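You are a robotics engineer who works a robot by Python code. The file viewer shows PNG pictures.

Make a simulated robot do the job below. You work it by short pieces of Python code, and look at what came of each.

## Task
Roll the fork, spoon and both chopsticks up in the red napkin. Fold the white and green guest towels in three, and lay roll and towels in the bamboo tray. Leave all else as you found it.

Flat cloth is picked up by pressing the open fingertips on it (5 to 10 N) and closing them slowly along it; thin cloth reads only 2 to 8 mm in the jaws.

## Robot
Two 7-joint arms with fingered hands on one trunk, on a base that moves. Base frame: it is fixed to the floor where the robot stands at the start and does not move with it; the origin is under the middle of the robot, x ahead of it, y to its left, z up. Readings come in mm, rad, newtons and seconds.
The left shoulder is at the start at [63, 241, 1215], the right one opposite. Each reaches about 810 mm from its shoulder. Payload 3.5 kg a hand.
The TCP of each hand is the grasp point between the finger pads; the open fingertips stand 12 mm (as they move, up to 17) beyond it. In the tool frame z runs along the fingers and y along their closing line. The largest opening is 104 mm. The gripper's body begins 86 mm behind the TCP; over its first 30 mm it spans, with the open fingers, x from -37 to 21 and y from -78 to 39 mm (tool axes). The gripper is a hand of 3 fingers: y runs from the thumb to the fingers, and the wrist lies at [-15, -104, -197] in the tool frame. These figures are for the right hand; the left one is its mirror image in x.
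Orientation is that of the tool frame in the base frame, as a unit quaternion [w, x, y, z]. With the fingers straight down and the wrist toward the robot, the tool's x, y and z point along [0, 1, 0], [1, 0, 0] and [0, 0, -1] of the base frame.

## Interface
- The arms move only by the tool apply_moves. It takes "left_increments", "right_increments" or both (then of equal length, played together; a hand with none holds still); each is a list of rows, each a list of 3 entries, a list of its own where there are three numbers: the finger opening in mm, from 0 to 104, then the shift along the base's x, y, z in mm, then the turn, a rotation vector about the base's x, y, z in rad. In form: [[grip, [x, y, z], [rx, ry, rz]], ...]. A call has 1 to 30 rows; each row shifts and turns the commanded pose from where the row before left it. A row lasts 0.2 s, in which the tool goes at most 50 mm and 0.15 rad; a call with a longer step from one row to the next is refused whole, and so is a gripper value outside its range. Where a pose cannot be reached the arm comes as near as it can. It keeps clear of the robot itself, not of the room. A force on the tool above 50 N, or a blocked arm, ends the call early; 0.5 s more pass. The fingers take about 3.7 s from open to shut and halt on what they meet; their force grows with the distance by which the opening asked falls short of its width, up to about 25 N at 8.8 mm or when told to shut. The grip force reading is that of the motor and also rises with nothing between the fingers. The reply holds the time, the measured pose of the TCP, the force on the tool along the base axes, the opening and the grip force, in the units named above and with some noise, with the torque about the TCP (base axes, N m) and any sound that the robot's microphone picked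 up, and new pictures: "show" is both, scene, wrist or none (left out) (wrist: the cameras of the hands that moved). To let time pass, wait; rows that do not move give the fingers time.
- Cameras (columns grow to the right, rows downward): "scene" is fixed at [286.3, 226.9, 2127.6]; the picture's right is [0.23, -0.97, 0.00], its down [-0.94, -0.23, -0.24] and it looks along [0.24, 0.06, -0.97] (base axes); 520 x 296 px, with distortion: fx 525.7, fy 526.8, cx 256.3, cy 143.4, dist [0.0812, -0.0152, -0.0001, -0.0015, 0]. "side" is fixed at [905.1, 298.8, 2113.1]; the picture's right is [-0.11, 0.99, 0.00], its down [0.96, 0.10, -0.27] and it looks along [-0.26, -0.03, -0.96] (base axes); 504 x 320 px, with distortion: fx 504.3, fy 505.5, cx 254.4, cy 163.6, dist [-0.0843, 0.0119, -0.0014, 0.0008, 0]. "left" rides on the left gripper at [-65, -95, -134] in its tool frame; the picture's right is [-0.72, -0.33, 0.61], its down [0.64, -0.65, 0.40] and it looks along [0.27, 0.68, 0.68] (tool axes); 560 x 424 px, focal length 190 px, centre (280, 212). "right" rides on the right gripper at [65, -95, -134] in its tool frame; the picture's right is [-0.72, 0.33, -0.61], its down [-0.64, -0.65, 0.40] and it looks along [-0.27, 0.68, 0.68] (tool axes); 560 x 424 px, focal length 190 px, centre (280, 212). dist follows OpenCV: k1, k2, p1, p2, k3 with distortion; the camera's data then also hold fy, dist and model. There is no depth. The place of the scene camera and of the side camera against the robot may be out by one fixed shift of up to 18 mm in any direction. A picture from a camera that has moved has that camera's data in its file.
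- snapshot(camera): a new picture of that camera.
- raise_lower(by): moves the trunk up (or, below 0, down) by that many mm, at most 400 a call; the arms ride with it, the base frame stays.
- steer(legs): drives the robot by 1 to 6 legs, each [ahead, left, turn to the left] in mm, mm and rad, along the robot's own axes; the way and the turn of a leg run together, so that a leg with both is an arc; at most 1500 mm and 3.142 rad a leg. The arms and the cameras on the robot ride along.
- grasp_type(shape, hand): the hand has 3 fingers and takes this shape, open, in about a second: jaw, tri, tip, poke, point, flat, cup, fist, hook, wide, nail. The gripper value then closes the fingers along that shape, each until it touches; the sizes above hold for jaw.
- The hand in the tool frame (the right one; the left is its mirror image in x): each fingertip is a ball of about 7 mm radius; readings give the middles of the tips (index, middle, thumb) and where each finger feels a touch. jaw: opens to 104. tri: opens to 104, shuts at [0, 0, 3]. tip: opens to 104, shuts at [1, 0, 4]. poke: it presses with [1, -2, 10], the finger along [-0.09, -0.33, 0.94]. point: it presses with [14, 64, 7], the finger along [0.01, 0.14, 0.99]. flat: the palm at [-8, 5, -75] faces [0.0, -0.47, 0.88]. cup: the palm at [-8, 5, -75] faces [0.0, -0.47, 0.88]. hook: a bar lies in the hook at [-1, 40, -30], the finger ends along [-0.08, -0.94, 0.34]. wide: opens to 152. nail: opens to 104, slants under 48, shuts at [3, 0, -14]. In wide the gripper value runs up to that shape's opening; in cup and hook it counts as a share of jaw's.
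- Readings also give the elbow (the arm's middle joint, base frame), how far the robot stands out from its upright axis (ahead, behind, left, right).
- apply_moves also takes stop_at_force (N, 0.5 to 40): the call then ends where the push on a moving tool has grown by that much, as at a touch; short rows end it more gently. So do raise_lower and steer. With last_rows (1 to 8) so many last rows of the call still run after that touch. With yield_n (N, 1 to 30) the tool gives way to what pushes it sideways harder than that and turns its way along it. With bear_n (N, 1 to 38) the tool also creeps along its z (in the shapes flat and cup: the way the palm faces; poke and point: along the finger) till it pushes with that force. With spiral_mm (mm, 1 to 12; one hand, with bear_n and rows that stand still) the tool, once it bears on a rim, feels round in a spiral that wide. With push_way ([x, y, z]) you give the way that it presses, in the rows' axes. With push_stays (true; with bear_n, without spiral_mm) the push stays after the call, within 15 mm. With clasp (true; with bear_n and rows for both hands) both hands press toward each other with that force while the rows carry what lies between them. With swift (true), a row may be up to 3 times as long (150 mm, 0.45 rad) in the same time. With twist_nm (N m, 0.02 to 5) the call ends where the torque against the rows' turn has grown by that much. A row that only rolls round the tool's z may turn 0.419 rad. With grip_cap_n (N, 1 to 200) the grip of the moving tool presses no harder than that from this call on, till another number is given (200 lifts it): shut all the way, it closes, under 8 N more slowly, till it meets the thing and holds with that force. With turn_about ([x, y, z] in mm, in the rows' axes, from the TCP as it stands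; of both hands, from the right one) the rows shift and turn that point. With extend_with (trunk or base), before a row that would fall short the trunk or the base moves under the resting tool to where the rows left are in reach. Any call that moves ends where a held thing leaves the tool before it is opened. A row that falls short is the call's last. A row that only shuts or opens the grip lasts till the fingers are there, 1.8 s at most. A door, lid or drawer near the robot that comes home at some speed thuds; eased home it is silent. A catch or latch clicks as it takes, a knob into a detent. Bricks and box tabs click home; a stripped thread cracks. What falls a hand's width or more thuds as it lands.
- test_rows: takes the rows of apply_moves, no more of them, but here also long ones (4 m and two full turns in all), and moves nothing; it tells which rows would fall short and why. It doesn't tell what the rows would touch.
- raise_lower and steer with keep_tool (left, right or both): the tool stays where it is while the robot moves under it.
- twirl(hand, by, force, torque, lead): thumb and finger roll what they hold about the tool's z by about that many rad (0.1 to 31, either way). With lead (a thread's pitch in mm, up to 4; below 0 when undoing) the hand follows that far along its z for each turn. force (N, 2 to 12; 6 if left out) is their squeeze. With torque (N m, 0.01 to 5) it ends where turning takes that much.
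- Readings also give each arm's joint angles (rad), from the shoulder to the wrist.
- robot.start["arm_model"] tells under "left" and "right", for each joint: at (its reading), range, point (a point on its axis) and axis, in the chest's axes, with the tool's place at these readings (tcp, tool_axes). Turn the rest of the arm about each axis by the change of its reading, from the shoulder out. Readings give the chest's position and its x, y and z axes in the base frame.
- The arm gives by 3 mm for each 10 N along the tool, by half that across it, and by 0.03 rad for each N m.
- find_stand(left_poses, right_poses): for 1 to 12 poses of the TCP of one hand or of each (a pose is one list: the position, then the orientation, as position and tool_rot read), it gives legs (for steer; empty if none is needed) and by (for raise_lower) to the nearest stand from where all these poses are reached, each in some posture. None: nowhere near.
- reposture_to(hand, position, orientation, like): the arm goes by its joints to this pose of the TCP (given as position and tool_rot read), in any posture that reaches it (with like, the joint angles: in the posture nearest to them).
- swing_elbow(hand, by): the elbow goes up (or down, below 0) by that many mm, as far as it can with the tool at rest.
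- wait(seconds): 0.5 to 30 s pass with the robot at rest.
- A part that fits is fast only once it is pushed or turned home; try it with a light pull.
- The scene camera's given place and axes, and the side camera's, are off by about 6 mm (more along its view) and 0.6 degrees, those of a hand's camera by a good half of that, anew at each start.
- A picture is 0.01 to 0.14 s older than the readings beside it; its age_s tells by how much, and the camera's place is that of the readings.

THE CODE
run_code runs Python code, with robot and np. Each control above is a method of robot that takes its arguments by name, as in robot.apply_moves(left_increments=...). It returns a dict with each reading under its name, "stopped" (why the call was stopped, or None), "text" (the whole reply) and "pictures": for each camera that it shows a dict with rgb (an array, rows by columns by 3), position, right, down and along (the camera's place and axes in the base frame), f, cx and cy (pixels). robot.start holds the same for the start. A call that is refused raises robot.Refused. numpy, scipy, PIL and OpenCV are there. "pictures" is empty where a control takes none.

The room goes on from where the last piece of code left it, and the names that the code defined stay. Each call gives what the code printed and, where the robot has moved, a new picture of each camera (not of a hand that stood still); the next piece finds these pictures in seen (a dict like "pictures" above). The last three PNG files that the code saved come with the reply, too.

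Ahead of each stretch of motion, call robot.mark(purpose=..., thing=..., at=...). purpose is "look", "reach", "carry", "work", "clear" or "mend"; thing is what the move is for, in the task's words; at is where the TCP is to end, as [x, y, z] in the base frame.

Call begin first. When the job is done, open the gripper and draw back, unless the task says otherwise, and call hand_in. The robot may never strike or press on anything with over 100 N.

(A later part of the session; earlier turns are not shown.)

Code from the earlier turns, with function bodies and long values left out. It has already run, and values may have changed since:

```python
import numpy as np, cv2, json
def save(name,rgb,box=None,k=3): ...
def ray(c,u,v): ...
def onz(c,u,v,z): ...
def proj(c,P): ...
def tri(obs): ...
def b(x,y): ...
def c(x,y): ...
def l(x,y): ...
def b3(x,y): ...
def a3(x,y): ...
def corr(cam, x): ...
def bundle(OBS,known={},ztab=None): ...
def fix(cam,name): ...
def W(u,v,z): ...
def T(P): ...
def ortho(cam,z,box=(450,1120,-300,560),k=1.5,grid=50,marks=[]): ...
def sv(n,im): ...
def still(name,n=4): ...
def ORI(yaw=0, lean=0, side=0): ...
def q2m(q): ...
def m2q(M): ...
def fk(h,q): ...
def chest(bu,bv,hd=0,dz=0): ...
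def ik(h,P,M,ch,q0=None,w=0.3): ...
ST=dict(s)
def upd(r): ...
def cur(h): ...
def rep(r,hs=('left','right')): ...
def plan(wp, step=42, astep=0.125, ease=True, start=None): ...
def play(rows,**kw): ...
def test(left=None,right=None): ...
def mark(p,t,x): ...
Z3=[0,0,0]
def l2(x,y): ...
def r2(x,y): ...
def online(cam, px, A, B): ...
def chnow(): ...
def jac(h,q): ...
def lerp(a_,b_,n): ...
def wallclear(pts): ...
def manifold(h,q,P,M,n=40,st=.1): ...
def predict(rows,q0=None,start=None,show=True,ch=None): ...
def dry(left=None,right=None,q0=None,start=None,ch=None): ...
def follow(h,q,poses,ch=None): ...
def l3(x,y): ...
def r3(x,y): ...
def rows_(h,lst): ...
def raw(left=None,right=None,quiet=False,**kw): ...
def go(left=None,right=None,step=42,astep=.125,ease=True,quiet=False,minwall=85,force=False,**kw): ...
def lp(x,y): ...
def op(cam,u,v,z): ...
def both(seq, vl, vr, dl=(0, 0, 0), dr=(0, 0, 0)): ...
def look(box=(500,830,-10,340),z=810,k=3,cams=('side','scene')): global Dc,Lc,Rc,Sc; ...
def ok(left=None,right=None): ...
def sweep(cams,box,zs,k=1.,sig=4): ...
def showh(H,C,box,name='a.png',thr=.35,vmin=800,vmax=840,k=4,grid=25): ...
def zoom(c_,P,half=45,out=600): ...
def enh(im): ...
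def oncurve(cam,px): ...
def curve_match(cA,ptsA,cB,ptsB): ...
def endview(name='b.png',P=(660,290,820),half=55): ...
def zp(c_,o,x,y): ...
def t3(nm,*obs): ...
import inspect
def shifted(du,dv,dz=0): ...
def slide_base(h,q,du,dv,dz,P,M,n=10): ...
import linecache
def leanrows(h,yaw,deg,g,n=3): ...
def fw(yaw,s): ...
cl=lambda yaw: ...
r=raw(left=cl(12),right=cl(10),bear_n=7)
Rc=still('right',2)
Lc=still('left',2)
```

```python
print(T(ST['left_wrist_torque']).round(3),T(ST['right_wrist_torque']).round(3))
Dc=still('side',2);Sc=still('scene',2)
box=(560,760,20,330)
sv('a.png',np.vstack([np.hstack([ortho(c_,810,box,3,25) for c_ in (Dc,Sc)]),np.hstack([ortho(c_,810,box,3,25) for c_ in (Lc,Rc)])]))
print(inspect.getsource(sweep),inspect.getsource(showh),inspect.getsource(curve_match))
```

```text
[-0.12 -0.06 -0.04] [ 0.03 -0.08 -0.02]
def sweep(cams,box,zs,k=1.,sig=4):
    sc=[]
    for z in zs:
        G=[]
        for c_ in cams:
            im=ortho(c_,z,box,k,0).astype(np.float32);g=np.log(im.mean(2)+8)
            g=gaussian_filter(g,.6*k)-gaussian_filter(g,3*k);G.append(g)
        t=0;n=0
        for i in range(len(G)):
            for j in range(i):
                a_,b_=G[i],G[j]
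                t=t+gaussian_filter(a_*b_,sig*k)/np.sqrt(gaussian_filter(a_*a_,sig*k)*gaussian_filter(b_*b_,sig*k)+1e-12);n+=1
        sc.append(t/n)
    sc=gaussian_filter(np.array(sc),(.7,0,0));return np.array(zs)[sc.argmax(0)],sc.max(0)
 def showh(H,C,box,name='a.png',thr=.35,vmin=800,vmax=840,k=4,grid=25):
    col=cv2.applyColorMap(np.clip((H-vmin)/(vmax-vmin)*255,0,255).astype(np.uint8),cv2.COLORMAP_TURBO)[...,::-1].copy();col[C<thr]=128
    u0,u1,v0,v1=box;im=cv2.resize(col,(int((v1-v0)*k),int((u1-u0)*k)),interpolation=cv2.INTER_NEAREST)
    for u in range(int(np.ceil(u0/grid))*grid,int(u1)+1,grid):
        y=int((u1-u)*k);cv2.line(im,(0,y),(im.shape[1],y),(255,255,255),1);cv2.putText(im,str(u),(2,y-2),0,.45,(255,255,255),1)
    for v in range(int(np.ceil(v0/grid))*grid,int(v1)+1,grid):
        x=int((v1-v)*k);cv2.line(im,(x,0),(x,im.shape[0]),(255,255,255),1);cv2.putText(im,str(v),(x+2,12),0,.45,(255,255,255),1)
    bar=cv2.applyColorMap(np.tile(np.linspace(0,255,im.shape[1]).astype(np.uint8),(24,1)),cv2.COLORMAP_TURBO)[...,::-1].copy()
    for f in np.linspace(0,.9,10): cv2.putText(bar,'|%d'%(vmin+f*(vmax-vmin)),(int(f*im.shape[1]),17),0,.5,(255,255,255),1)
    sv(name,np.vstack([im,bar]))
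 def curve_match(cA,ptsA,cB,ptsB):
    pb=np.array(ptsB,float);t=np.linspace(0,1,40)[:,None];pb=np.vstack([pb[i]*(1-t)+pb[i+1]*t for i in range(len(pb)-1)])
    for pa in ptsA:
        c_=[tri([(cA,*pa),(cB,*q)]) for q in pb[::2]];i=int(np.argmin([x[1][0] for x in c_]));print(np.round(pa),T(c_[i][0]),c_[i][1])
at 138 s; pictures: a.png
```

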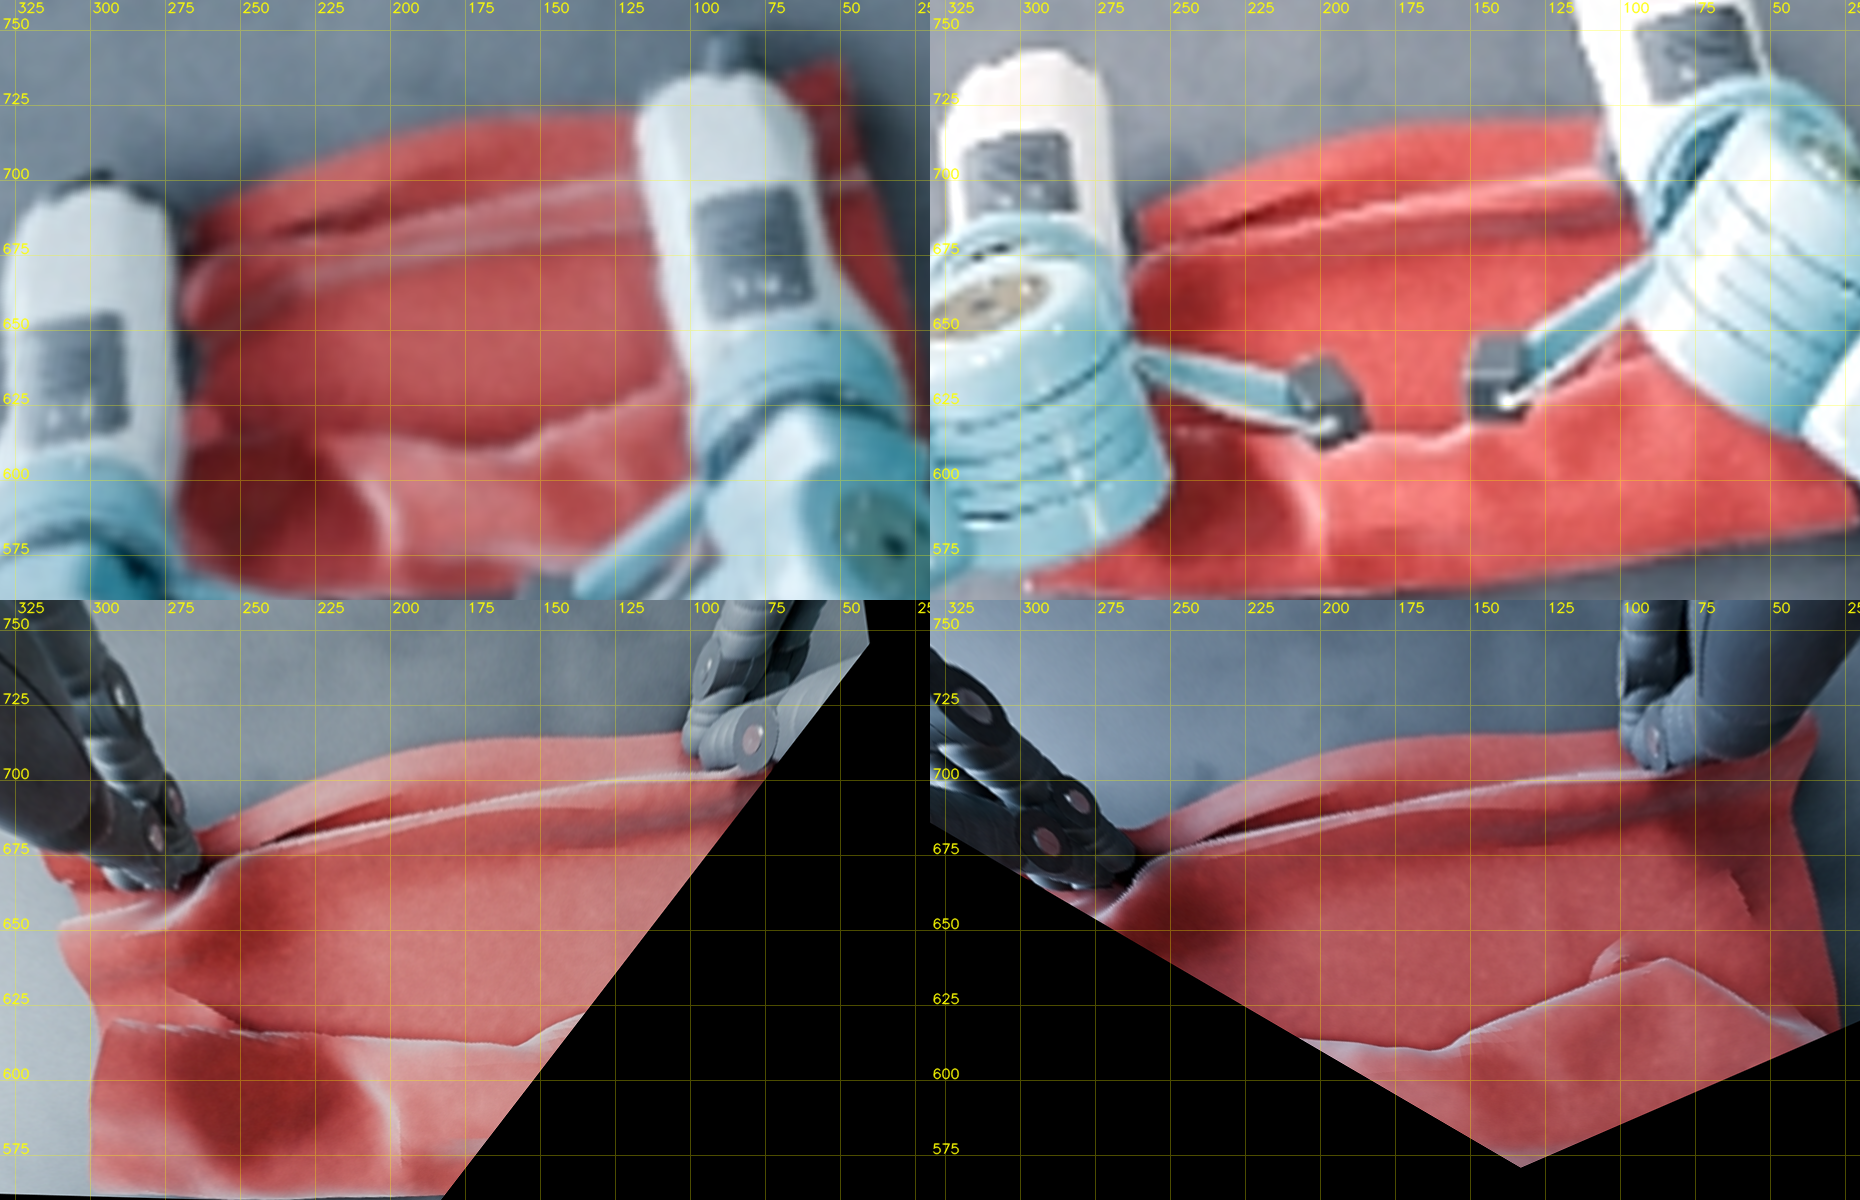

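```python
mark('work','red napkin',(671,276.5,830))
r=raw(left=[(0,(0,0,5)),(0,(-1,0,8)),(0,(-1.5,-.3,5))],right=[(0,(0,0,5)),(0,(-1,0,8)),(0,(-1.5,-.3,5))])
Rc=still('right',2);Lc=still('left',2)
sv('a.png',np.hstack([cv2.resize(c_['rgb'][150:340,190:380],None,fx=4,fy=4,interpolation=cv2.INTER_CUBIC) for c_ in(Lc,Rc)]))
sv('b.png',np.hstack([cv2.resize(x,None,fx=4,fy=4,interpolation=cv2.INTER_CUBIC) for x in(Rc['rgb'][0:170,0:180],Lc['rgb'][0:170,380:560])]))
print(T(ST['left_wrist_torque']).round(3),T(ST['right_wrist_torque']).round(3))
```

```text
t 139.5 stopped stopped in row 3 (right hand): the held thing left the tool; the commanded pose is now the measured one
  left [670.6 277.5 827.2] ypr [12.   2.1 -0.1] F [ 0.5  0.2 -0.2] gap 0.0 gf 25.0 elb [ 457.  527. 1046.] tips [[-6.7, 3.6, 4.6], [10.9, -1.4, 4.2], [0.2, -1.3, 3.5]]
  right [705.5  88.9 827. ] ypr [9.8 1.7 0.1] F [ 0.   0.1 -0.2] gap 0.8 gf 0.0 elb [ 433. -158. 1047.] tips [[5.5, 9.2, 4.2], [-11.3, 5.6, 3.3], [0.0, -2.3, 1.0]]
  | left joints allow a turn about the tool's z of: [1.396, -1.047]
  | right joints allow a turn about the tool's z of: [1.745, -2.443]
  | stops so far: 1
  | stopped in row 3 (right hand): the held thing left the tool; the commanded pose is now the measured one
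[-0.02  0.05 -0.02] [-0.01 -0.02 -0.01]
at 140 s; pictures: scene, right, left, side, a.png, b.png
```

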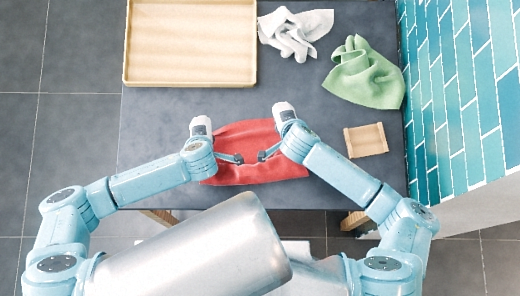

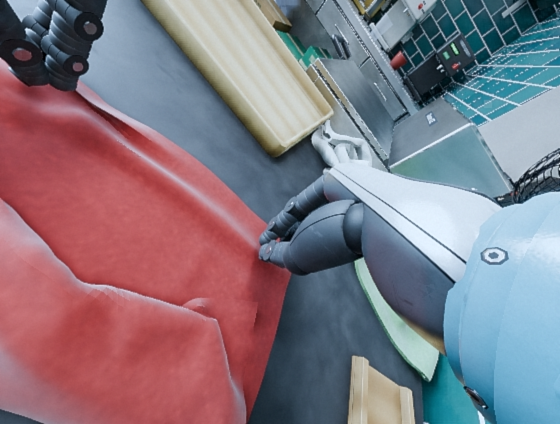

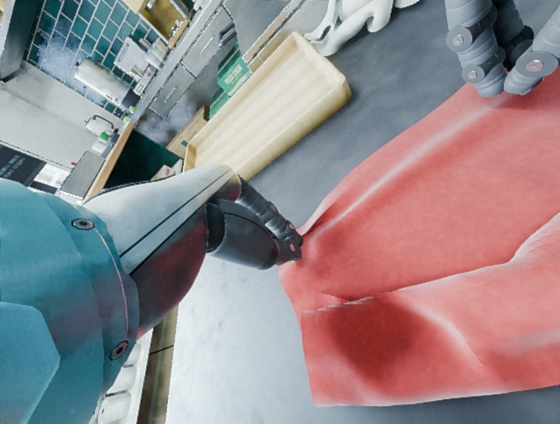

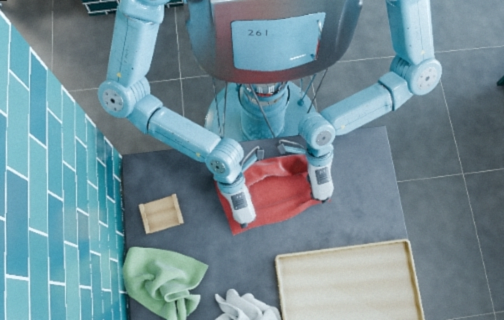

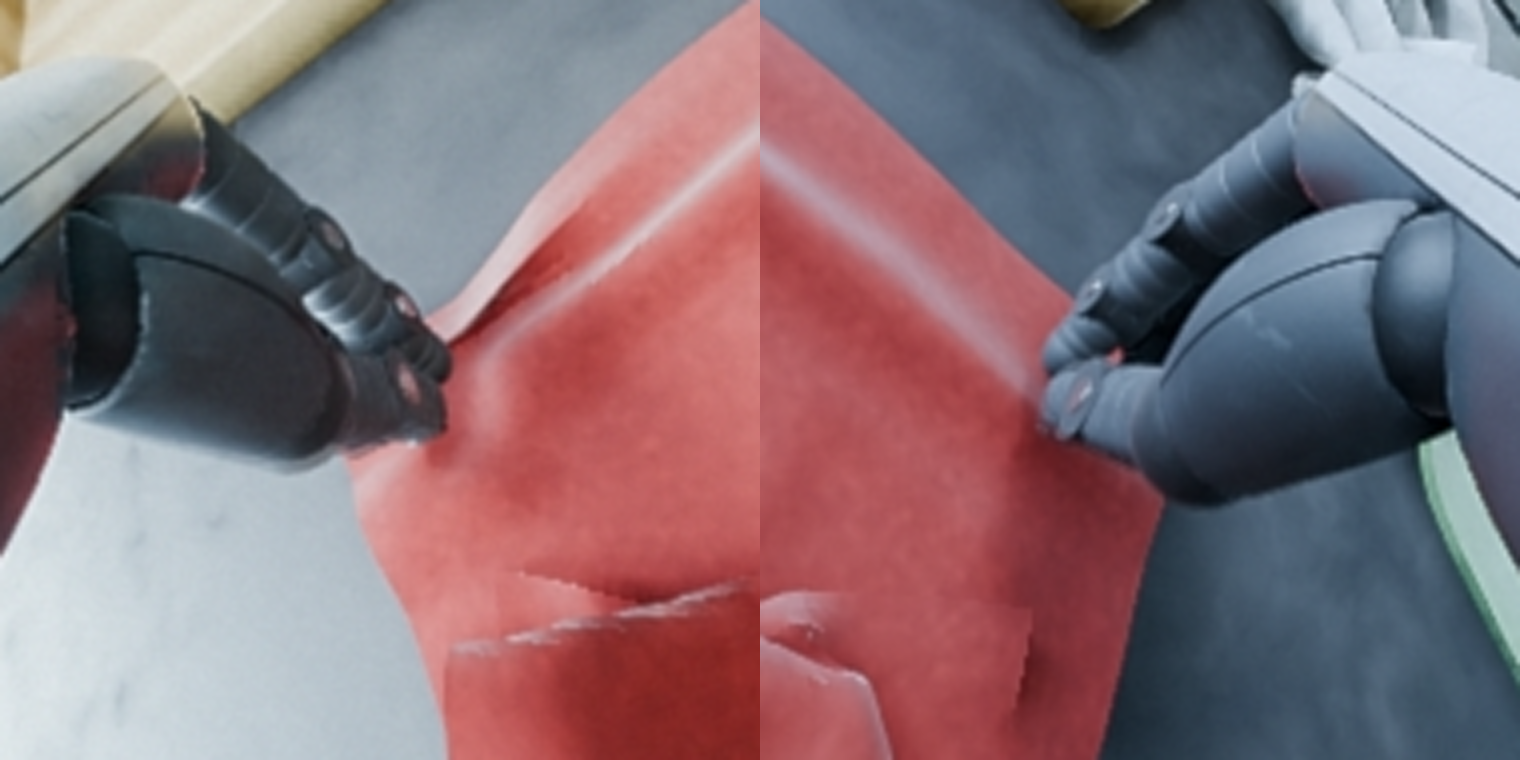

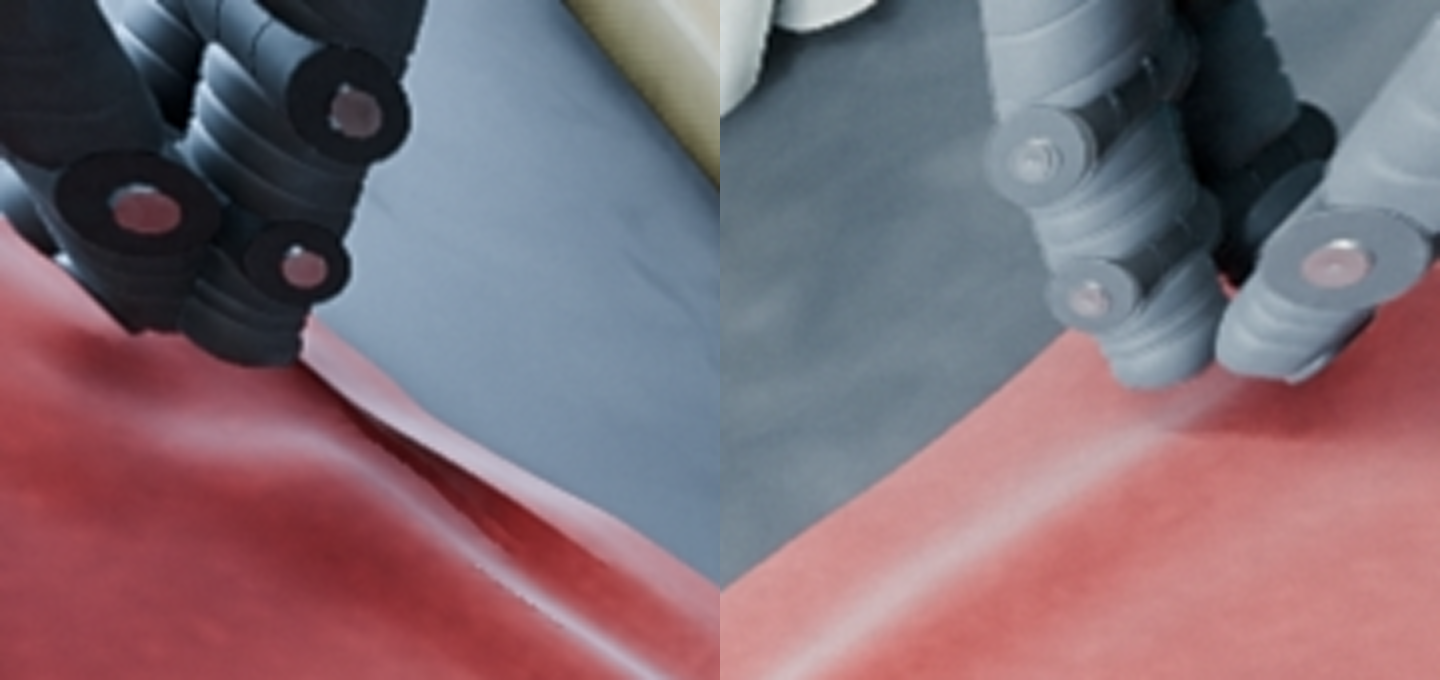

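```python
Dc=still('side',2);Sc=still('scene',2)
box=(600,790,20,330)
sv('a.png',np.vstack([np.hstack([ortho(c_,802,box,3,25) for c_ in (Dc,Sc)]),np.hstack([ortho(c_,802,box,3,25) for c_ in (Lc,Rc)])]))
```

```text
at 140 s; pictures: a.png
```

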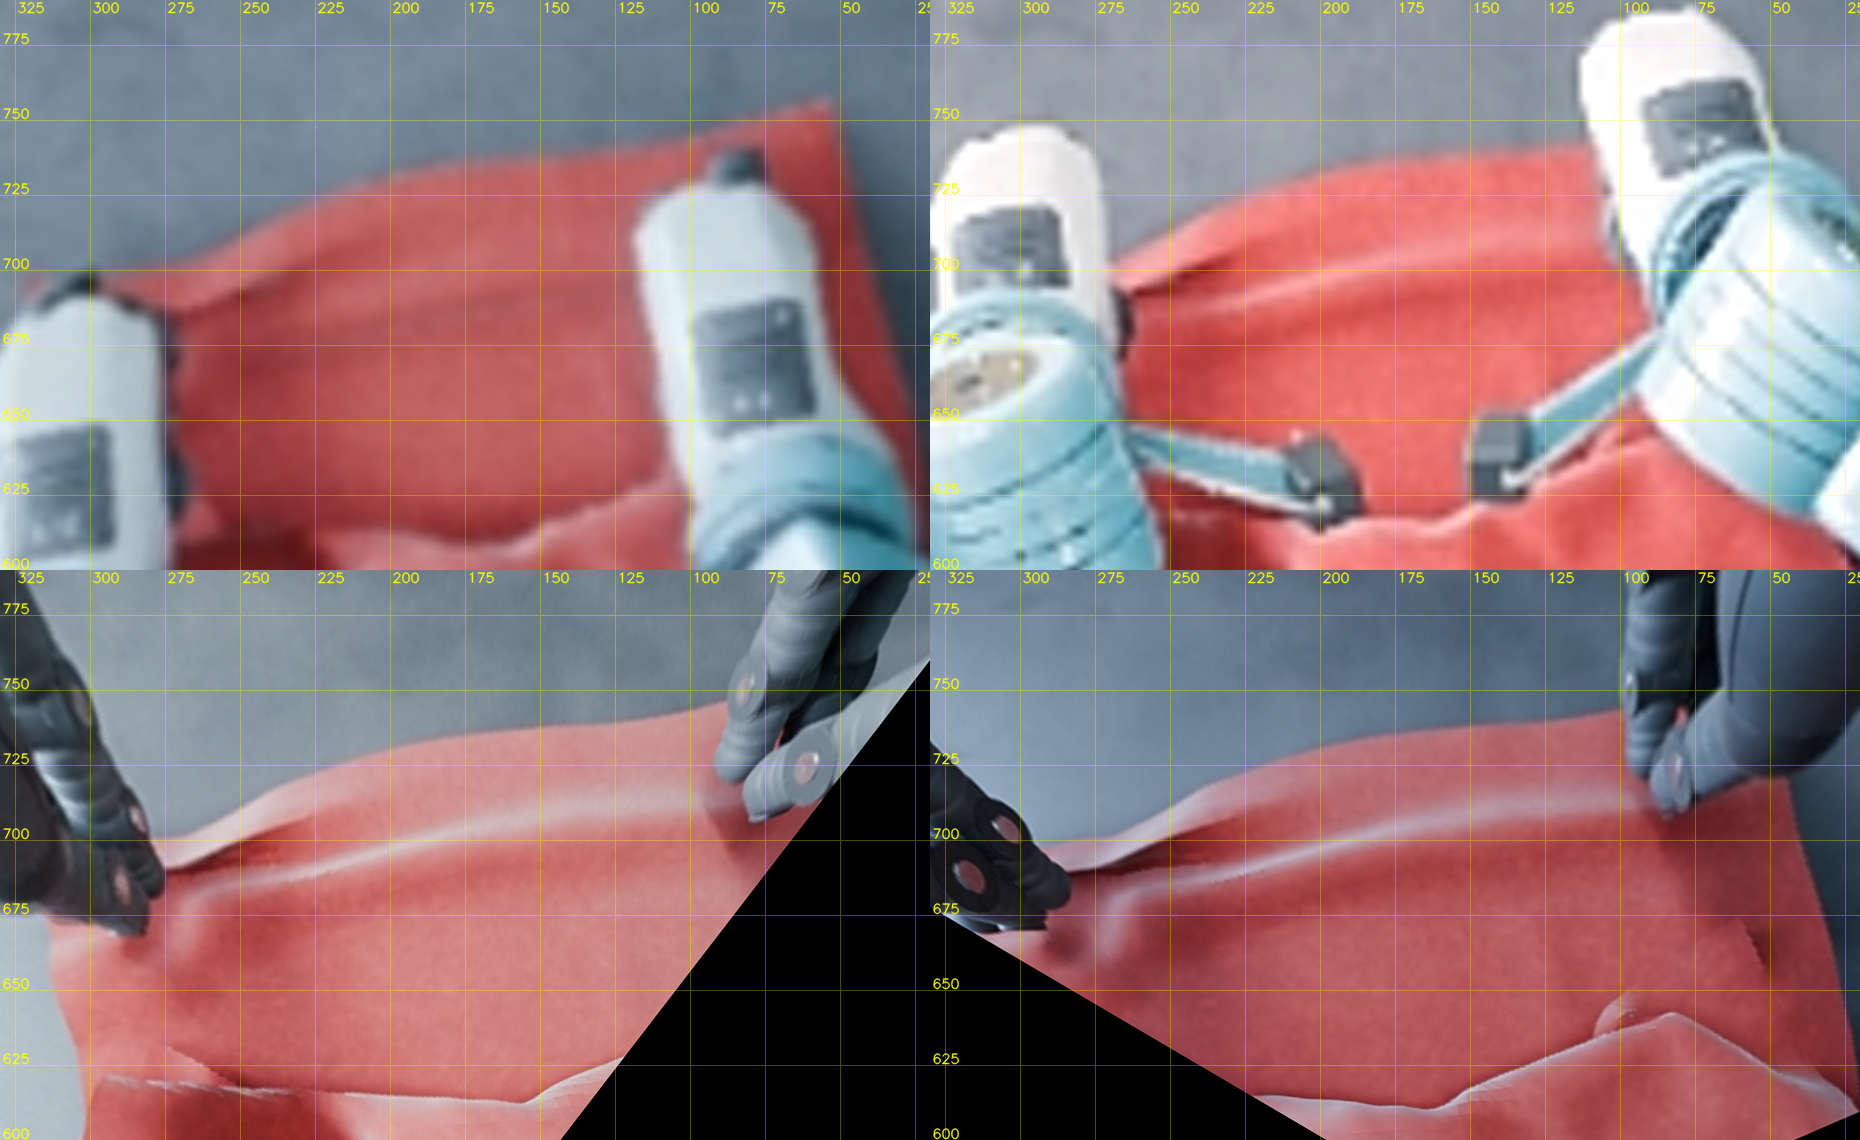

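```python
mark('mend','red napkin',(720,91.7,813))
r=go(right=[((715,90.8,828),(10,0.6,0),28),((719.5,91.6,822),(10,0.4,0),28),((719.7,91.7,816),(10,0.4,0),28)],step=5,quiet=True)
r=raw(right=[(28,Z3)]*4,bear_n=7,grip_cap_n=200)
print(T(ST['right_wrist_torque']).round(3))
```

```text
t 143.0 stopped None
  right [720.8  92.  812.6] ypr [10.  -0.1 -0.1] F [-0.1 -1.2  8.1] gap 27.7 gf 0.1 elb [ 436. -148. 1044.] tips [[6.1, 20.2, 4.0], [-11.0, 20.3, 4.2], [-0.6, -22.0, 3.4]]
  | left_mean force: [0.34, 0.47, -0.05]
  | right_mean force: [0.07, -0.55, 5.05]
  | right_touch: [[8.9, 21.5, 11.7], -, -]
  | right joints allow a turn about the tool's z of: [1.571, -2.094]
  | stops so far: 1
[ 0.06 -0.11 -0.01]
at 143 s; pictures: scene, right, side
```

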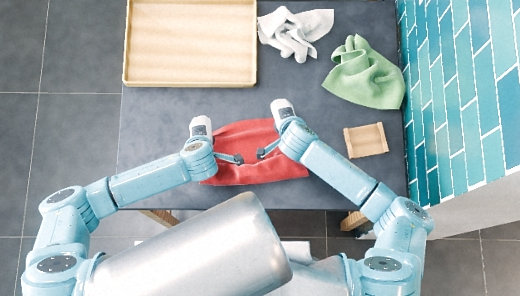

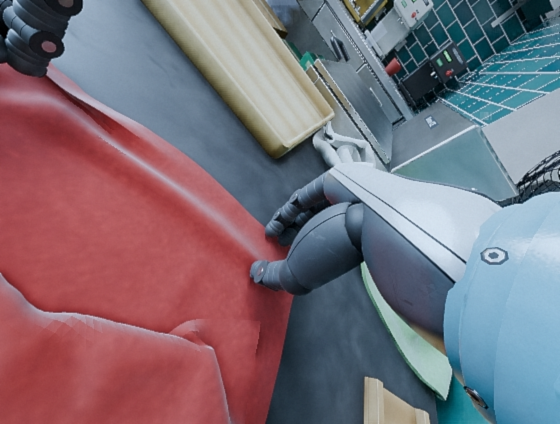

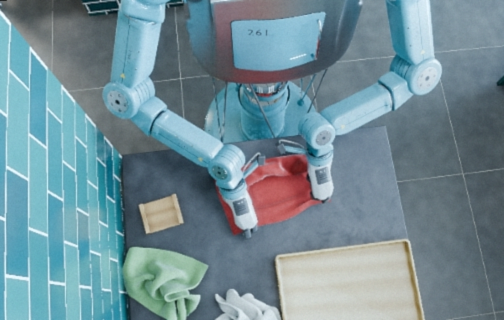

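```python
r=raw(right=[(g,fw(10,-1.2)) for g in(25,22,18,14,10,6,2)]+[(0,Z3),(0,Z3),(0,Z3)],bear_n=6)
r=raw(right=[(0,(0,0,5)),(0,(-1,0,8)),(0,(-1.5,-.3,5))])
Rc=still('right',2);Lc=still('left',2)
sv('a.png',np.hstack([cv2.resize(c_['rgb'][150:340,190:380],None,fx=4,fy=4,interpolation=cv2.INTER_CUBIC) for c_ in(Lc,Rc)]))
sv('b.png',np.hstack([cv2.resize(x,None,fx=4,fy=4,interpolation=cv2.INTER_CUBIC) for x in(Rc['rgb'][0:170,0:180],Lc['rgb'][0:170,380:560])]))
```

```text
t 145.4 stopped stopped in row 10 (right hand): the held thing left the tool; the commanded pose is now the measured one
  right [711.5  90.2 812.4] ypr [10.   0.1 -0.2] F [-0.9 -0.4  7.7] gap 0.0 gf 0.0 elb [ 430. -152. 1043.] tips [[6.6, 2.1, 4.3], [-10.6, 6.0, 4.3], [-3.1, 1.2, 1.4]]
  | left_mean force: [0.26, 0.59, -0.1]
  | right_mean force: [0.71, 0.34, 5.18]
  | right joints allow a turn about the tool's z of: [1.571, -2.269]
  | stops so far: 1
  | stopped in row 10 (right hand): the held thing left the tool; the commanded pose is now the measured one
t 146.7 stopped None
  right [708.5  89.6 827.3] ypr [10.   0.4 -0.3] F [ 0.   0.1 -0.2] gap 0.0 gf 25.3 elb [ 431. -156. 1045.] tips [[6.7, -2.8, 1.7], [-12.5, 5.0, 4.6], [-2.1, 3.5, -0.4]]
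  | right joints allow a turn about the tool's z of: [1.571, -2.618]
  | stops so far: 1
at 147 s; pictures: scene, right, side, a.png, b.png
```

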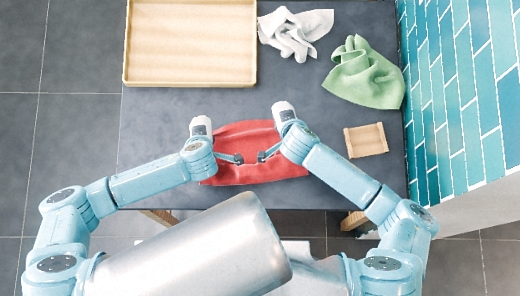

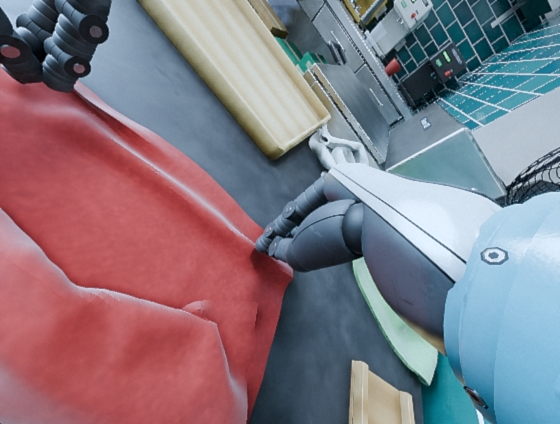

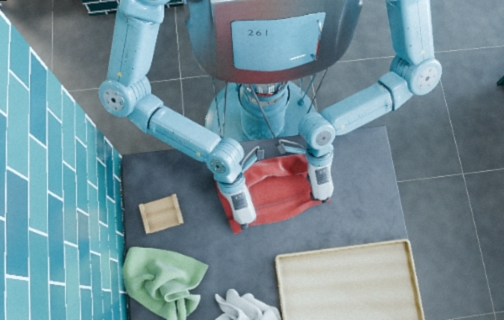

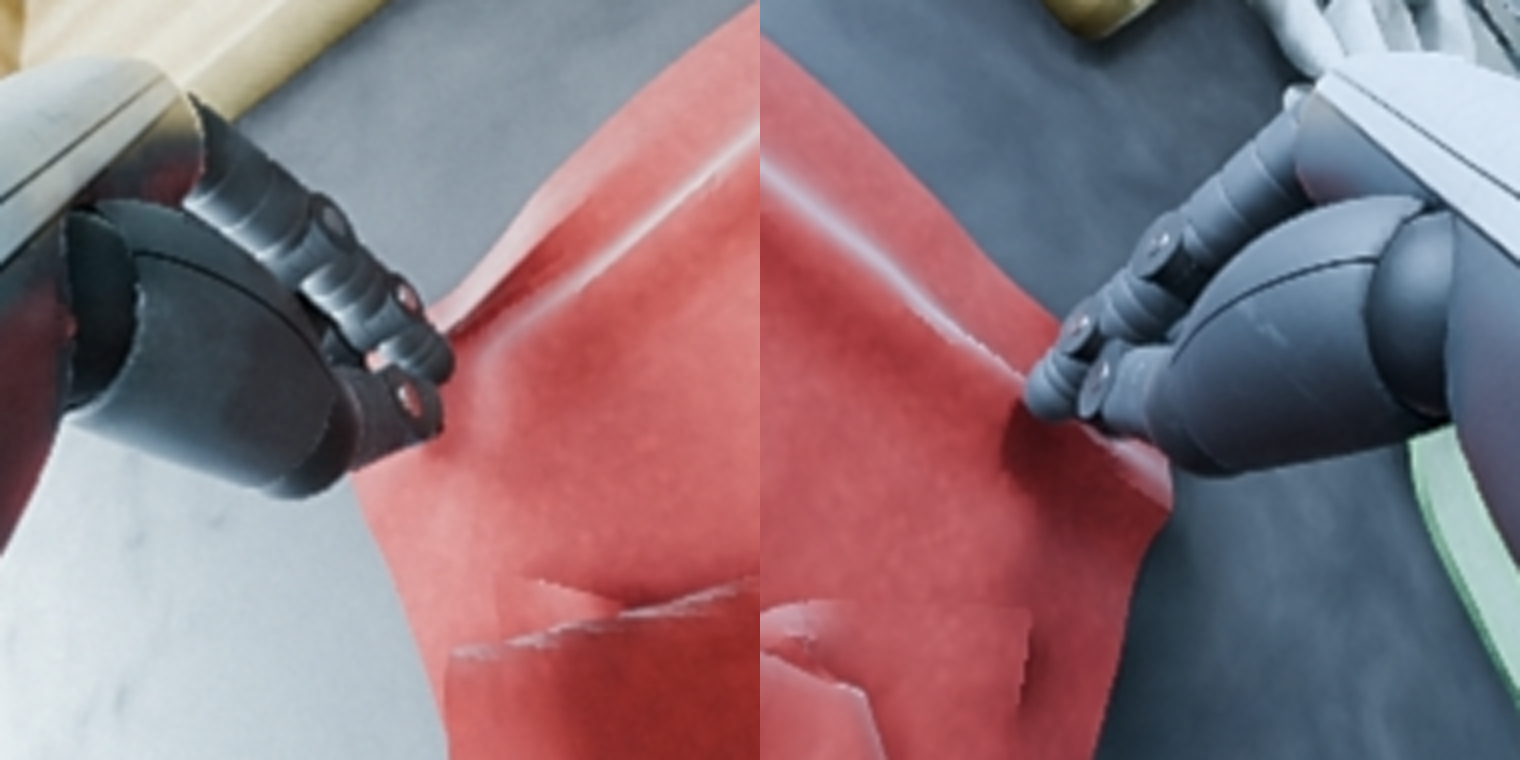

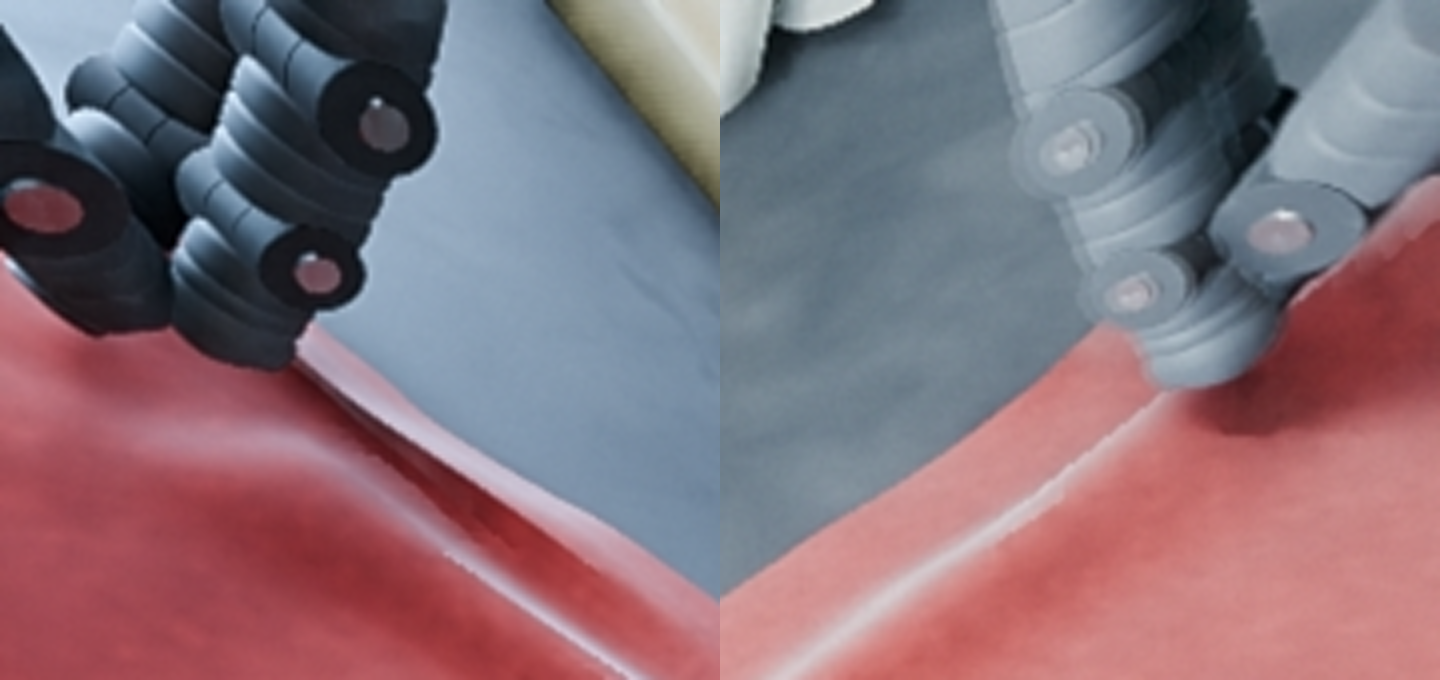

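```python
rep(ST)
Dc=still('side',3);Sc=still('scene',3);Rc=still('right',1);Lc=still('left',1)
z1,o1=zoom(Rc,(675,278,812),55,800);z2,o2=zoom(Lc,(675,278,812),45,800)
z3,o3=zoom(Lc,(712,90,812),55,800);z4,o4=zoom(Rc,(712,90,812),45,800)
sv('a.png',np.vstack([np.hstack([enh(z1),enh(z2)]),np.hstack([enh(z3),enh(z4)])]))
z5,o5=zoom(Dc,(680,185,810),70,1200);sv('b.png',enh(z5))
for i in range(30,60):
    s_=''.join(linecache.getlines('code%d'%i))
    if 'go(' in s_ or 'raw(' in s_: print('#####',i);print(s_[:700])
```

```text
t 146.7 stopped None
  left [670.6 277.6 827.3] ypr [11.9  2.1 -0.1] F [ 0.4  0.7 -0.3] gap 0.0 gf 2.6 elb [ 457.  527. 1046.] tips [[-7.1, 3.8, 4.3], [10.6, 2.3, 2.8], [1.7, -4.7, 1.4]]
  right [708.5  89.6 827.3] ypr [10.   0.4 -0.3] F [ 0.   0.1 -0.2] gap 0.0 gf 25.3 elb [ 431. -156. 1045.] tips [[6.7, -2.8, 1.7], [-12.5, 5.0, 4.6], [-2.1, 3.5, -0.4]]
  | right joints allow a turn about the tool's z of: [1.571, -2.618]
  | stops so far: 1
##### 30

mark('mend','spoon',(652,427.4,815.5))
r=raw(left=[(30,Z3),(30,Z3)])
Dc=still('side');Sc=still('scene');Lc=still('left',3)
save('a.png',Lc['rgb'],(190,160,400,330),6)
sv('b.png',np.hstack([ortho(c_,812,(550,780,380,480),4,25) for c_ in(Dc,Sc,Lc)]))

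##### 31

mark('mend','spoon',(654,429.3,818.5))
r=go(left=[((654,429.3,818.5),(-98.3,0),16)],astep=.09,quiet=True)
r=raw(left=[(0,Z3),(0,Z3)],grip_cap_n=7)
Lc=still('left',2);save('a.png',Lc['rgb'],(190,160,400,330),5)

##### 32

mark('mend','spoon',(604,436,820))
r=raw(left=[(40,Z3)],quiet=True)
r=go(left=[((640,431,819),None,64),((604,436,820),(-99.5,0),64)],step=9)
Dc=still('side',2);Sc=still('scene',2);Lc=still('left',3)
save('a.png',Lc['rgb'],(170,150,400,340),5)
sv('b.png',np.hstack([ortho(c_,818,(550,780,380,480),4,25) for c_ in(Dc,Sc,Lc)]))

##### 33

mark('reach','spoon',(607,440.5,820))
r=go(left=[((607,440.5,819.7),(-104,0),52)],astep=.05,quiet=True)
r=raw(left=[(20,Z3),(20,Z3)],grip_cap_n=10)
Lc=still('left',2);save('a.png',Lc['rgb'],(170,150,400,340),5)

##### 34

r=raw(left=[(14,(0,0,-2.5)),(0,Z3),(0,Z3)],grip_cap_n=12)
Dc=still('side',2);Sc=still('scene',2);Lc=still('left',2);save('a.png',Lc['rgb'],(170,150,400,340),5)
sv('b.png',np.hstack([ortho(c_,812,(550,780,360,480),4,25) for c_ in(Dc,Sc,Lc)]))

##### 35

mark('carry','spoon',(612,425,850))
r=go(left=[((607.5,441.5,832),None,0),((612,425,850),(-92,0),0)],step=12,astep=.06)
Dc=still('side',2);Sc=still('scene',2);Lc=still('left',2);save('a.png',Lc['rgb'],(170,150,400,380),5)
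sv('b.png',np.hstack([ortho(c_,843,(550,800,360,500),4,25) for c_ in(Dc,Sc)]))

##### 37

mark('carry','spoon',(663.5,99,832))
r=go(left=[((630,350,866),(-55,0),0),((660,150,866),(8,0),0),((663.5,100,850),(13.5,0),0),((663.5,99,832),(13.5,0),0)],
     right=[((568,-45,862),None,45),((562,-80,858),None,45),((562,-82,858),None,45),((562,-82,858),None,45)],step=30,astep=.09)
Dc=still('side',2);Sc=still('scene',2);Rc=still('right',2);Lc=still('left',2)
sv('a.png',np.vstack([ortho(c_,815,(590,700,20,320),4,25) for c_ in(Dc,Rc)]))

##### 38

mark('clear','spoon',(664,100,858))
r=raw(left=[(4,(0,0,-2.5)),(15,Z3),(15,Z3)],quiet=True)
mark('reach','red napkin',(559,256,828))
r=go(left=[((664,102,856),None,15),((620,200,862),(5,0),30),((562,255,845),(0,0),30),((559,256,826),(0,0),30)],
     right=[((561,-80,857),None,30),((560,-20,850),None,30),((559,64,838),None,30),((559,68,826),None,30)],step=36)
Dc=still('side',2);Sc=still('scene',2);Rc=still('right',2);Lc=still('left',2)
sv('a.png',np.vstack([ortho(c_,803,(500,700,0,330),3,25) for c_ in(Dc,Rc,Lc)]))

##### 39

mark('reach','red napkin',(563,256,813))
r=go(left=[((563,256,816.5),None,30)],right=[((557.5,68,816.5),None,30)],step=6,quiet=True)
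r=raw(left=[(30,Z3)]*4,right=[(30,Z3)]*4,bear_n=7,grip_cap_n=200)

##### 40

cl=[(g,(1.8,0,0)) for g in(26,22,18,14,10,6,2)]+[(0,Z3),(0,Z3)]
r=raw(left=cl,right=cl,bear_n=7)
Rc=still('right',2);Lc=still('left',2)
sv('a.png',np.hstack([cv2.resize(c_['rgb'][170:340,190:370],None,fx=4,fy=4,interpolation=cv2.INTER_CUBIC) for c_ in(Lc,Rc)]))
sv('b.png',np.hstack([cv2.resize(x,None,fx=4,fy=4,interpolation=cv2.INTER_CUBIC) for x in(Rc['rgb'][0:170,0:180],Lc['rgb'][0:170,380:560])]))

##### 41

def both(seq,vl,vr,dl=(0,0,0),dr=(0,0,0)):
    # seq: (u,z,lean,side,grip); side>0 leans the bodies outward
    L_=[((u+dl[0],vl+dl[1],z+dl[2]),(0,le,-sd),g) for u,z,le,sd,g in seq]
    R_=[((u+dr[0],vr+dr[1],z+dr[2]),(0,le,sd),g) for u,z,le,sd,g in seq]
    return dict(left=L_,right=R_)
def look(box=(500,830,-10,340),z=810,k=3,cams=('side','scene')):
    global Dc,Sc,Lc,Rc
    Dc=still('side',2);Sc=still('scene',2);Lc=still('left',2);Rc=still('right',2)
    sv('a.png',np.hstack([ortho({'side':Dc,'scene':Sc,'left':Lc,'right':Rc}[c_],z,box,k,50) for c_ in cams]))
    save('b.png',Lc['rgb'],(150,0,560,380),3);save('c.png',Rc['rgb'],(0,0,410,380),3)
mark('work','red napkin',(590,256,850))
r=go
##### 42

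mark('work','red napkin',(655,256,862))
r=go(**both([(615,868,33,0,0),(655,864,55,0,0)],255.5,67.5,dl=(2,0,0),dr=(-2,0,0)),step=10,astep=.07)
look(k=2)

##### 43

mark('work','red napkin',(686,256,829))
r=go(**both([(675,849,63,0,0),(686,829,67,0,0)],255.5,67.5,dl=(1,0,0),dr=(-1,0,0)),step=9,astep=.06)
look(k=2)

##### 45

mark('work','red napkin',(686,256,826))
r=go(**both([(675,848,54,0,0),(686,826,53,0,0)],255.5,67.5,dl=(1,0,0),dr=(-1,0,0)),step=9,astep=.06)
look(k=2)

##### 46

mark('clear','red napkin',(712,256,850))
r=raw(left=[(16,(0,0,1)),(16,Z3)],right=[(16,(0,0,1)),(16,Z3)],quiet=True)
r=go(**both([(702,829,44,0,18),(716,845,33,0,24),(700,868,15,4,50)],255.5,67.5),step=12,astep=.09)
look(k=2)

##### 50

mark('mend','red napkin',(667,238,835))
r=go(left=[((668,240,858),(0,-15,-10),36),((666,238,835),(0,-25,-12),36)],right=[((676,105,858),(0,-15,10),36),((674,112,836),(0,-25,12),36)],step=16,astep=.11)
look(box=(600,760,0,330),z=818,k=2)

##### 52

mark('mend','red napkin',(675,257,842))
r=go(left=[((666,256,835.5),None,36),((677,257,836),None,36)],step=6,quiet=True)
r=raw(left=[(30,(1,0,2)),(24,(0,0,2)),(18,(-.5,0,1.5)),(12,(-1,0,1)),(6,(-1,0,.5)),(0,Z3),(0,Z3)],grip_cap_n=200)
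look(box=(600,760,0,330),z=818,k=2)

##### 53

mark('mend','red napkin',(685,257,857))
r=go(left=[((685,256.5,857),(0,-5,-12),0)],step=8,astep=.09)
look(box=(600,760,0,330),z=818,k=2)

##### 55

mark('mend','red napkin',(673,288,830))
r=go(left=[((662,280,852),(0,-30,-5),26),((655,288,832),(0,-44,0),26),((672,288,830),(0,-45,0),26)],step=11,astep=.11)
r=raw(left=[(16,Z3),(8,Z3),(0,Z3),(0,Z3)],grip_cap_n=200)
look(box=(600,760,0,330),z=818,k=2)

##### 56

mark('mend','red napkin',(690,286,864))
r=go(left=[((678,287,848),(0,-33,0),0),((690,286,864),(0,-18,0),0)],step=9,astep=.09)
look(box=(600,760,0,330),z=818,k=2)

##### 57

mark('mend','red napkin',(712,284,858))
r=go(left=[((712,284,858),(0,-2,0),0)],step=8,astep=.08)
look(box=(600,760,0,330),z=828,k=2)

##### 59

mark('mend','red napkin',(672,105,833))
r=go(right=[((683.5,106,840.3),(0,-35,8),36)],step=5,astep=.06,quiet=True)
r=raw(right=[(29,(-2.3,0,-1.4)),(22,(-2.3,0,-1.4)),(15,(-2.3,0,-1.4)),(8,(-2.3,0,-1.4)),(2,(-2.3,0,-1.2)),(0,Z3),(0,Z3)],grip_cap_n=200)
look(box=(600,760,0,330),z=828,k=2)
at 148 s; pictures: a.png, b.png
```

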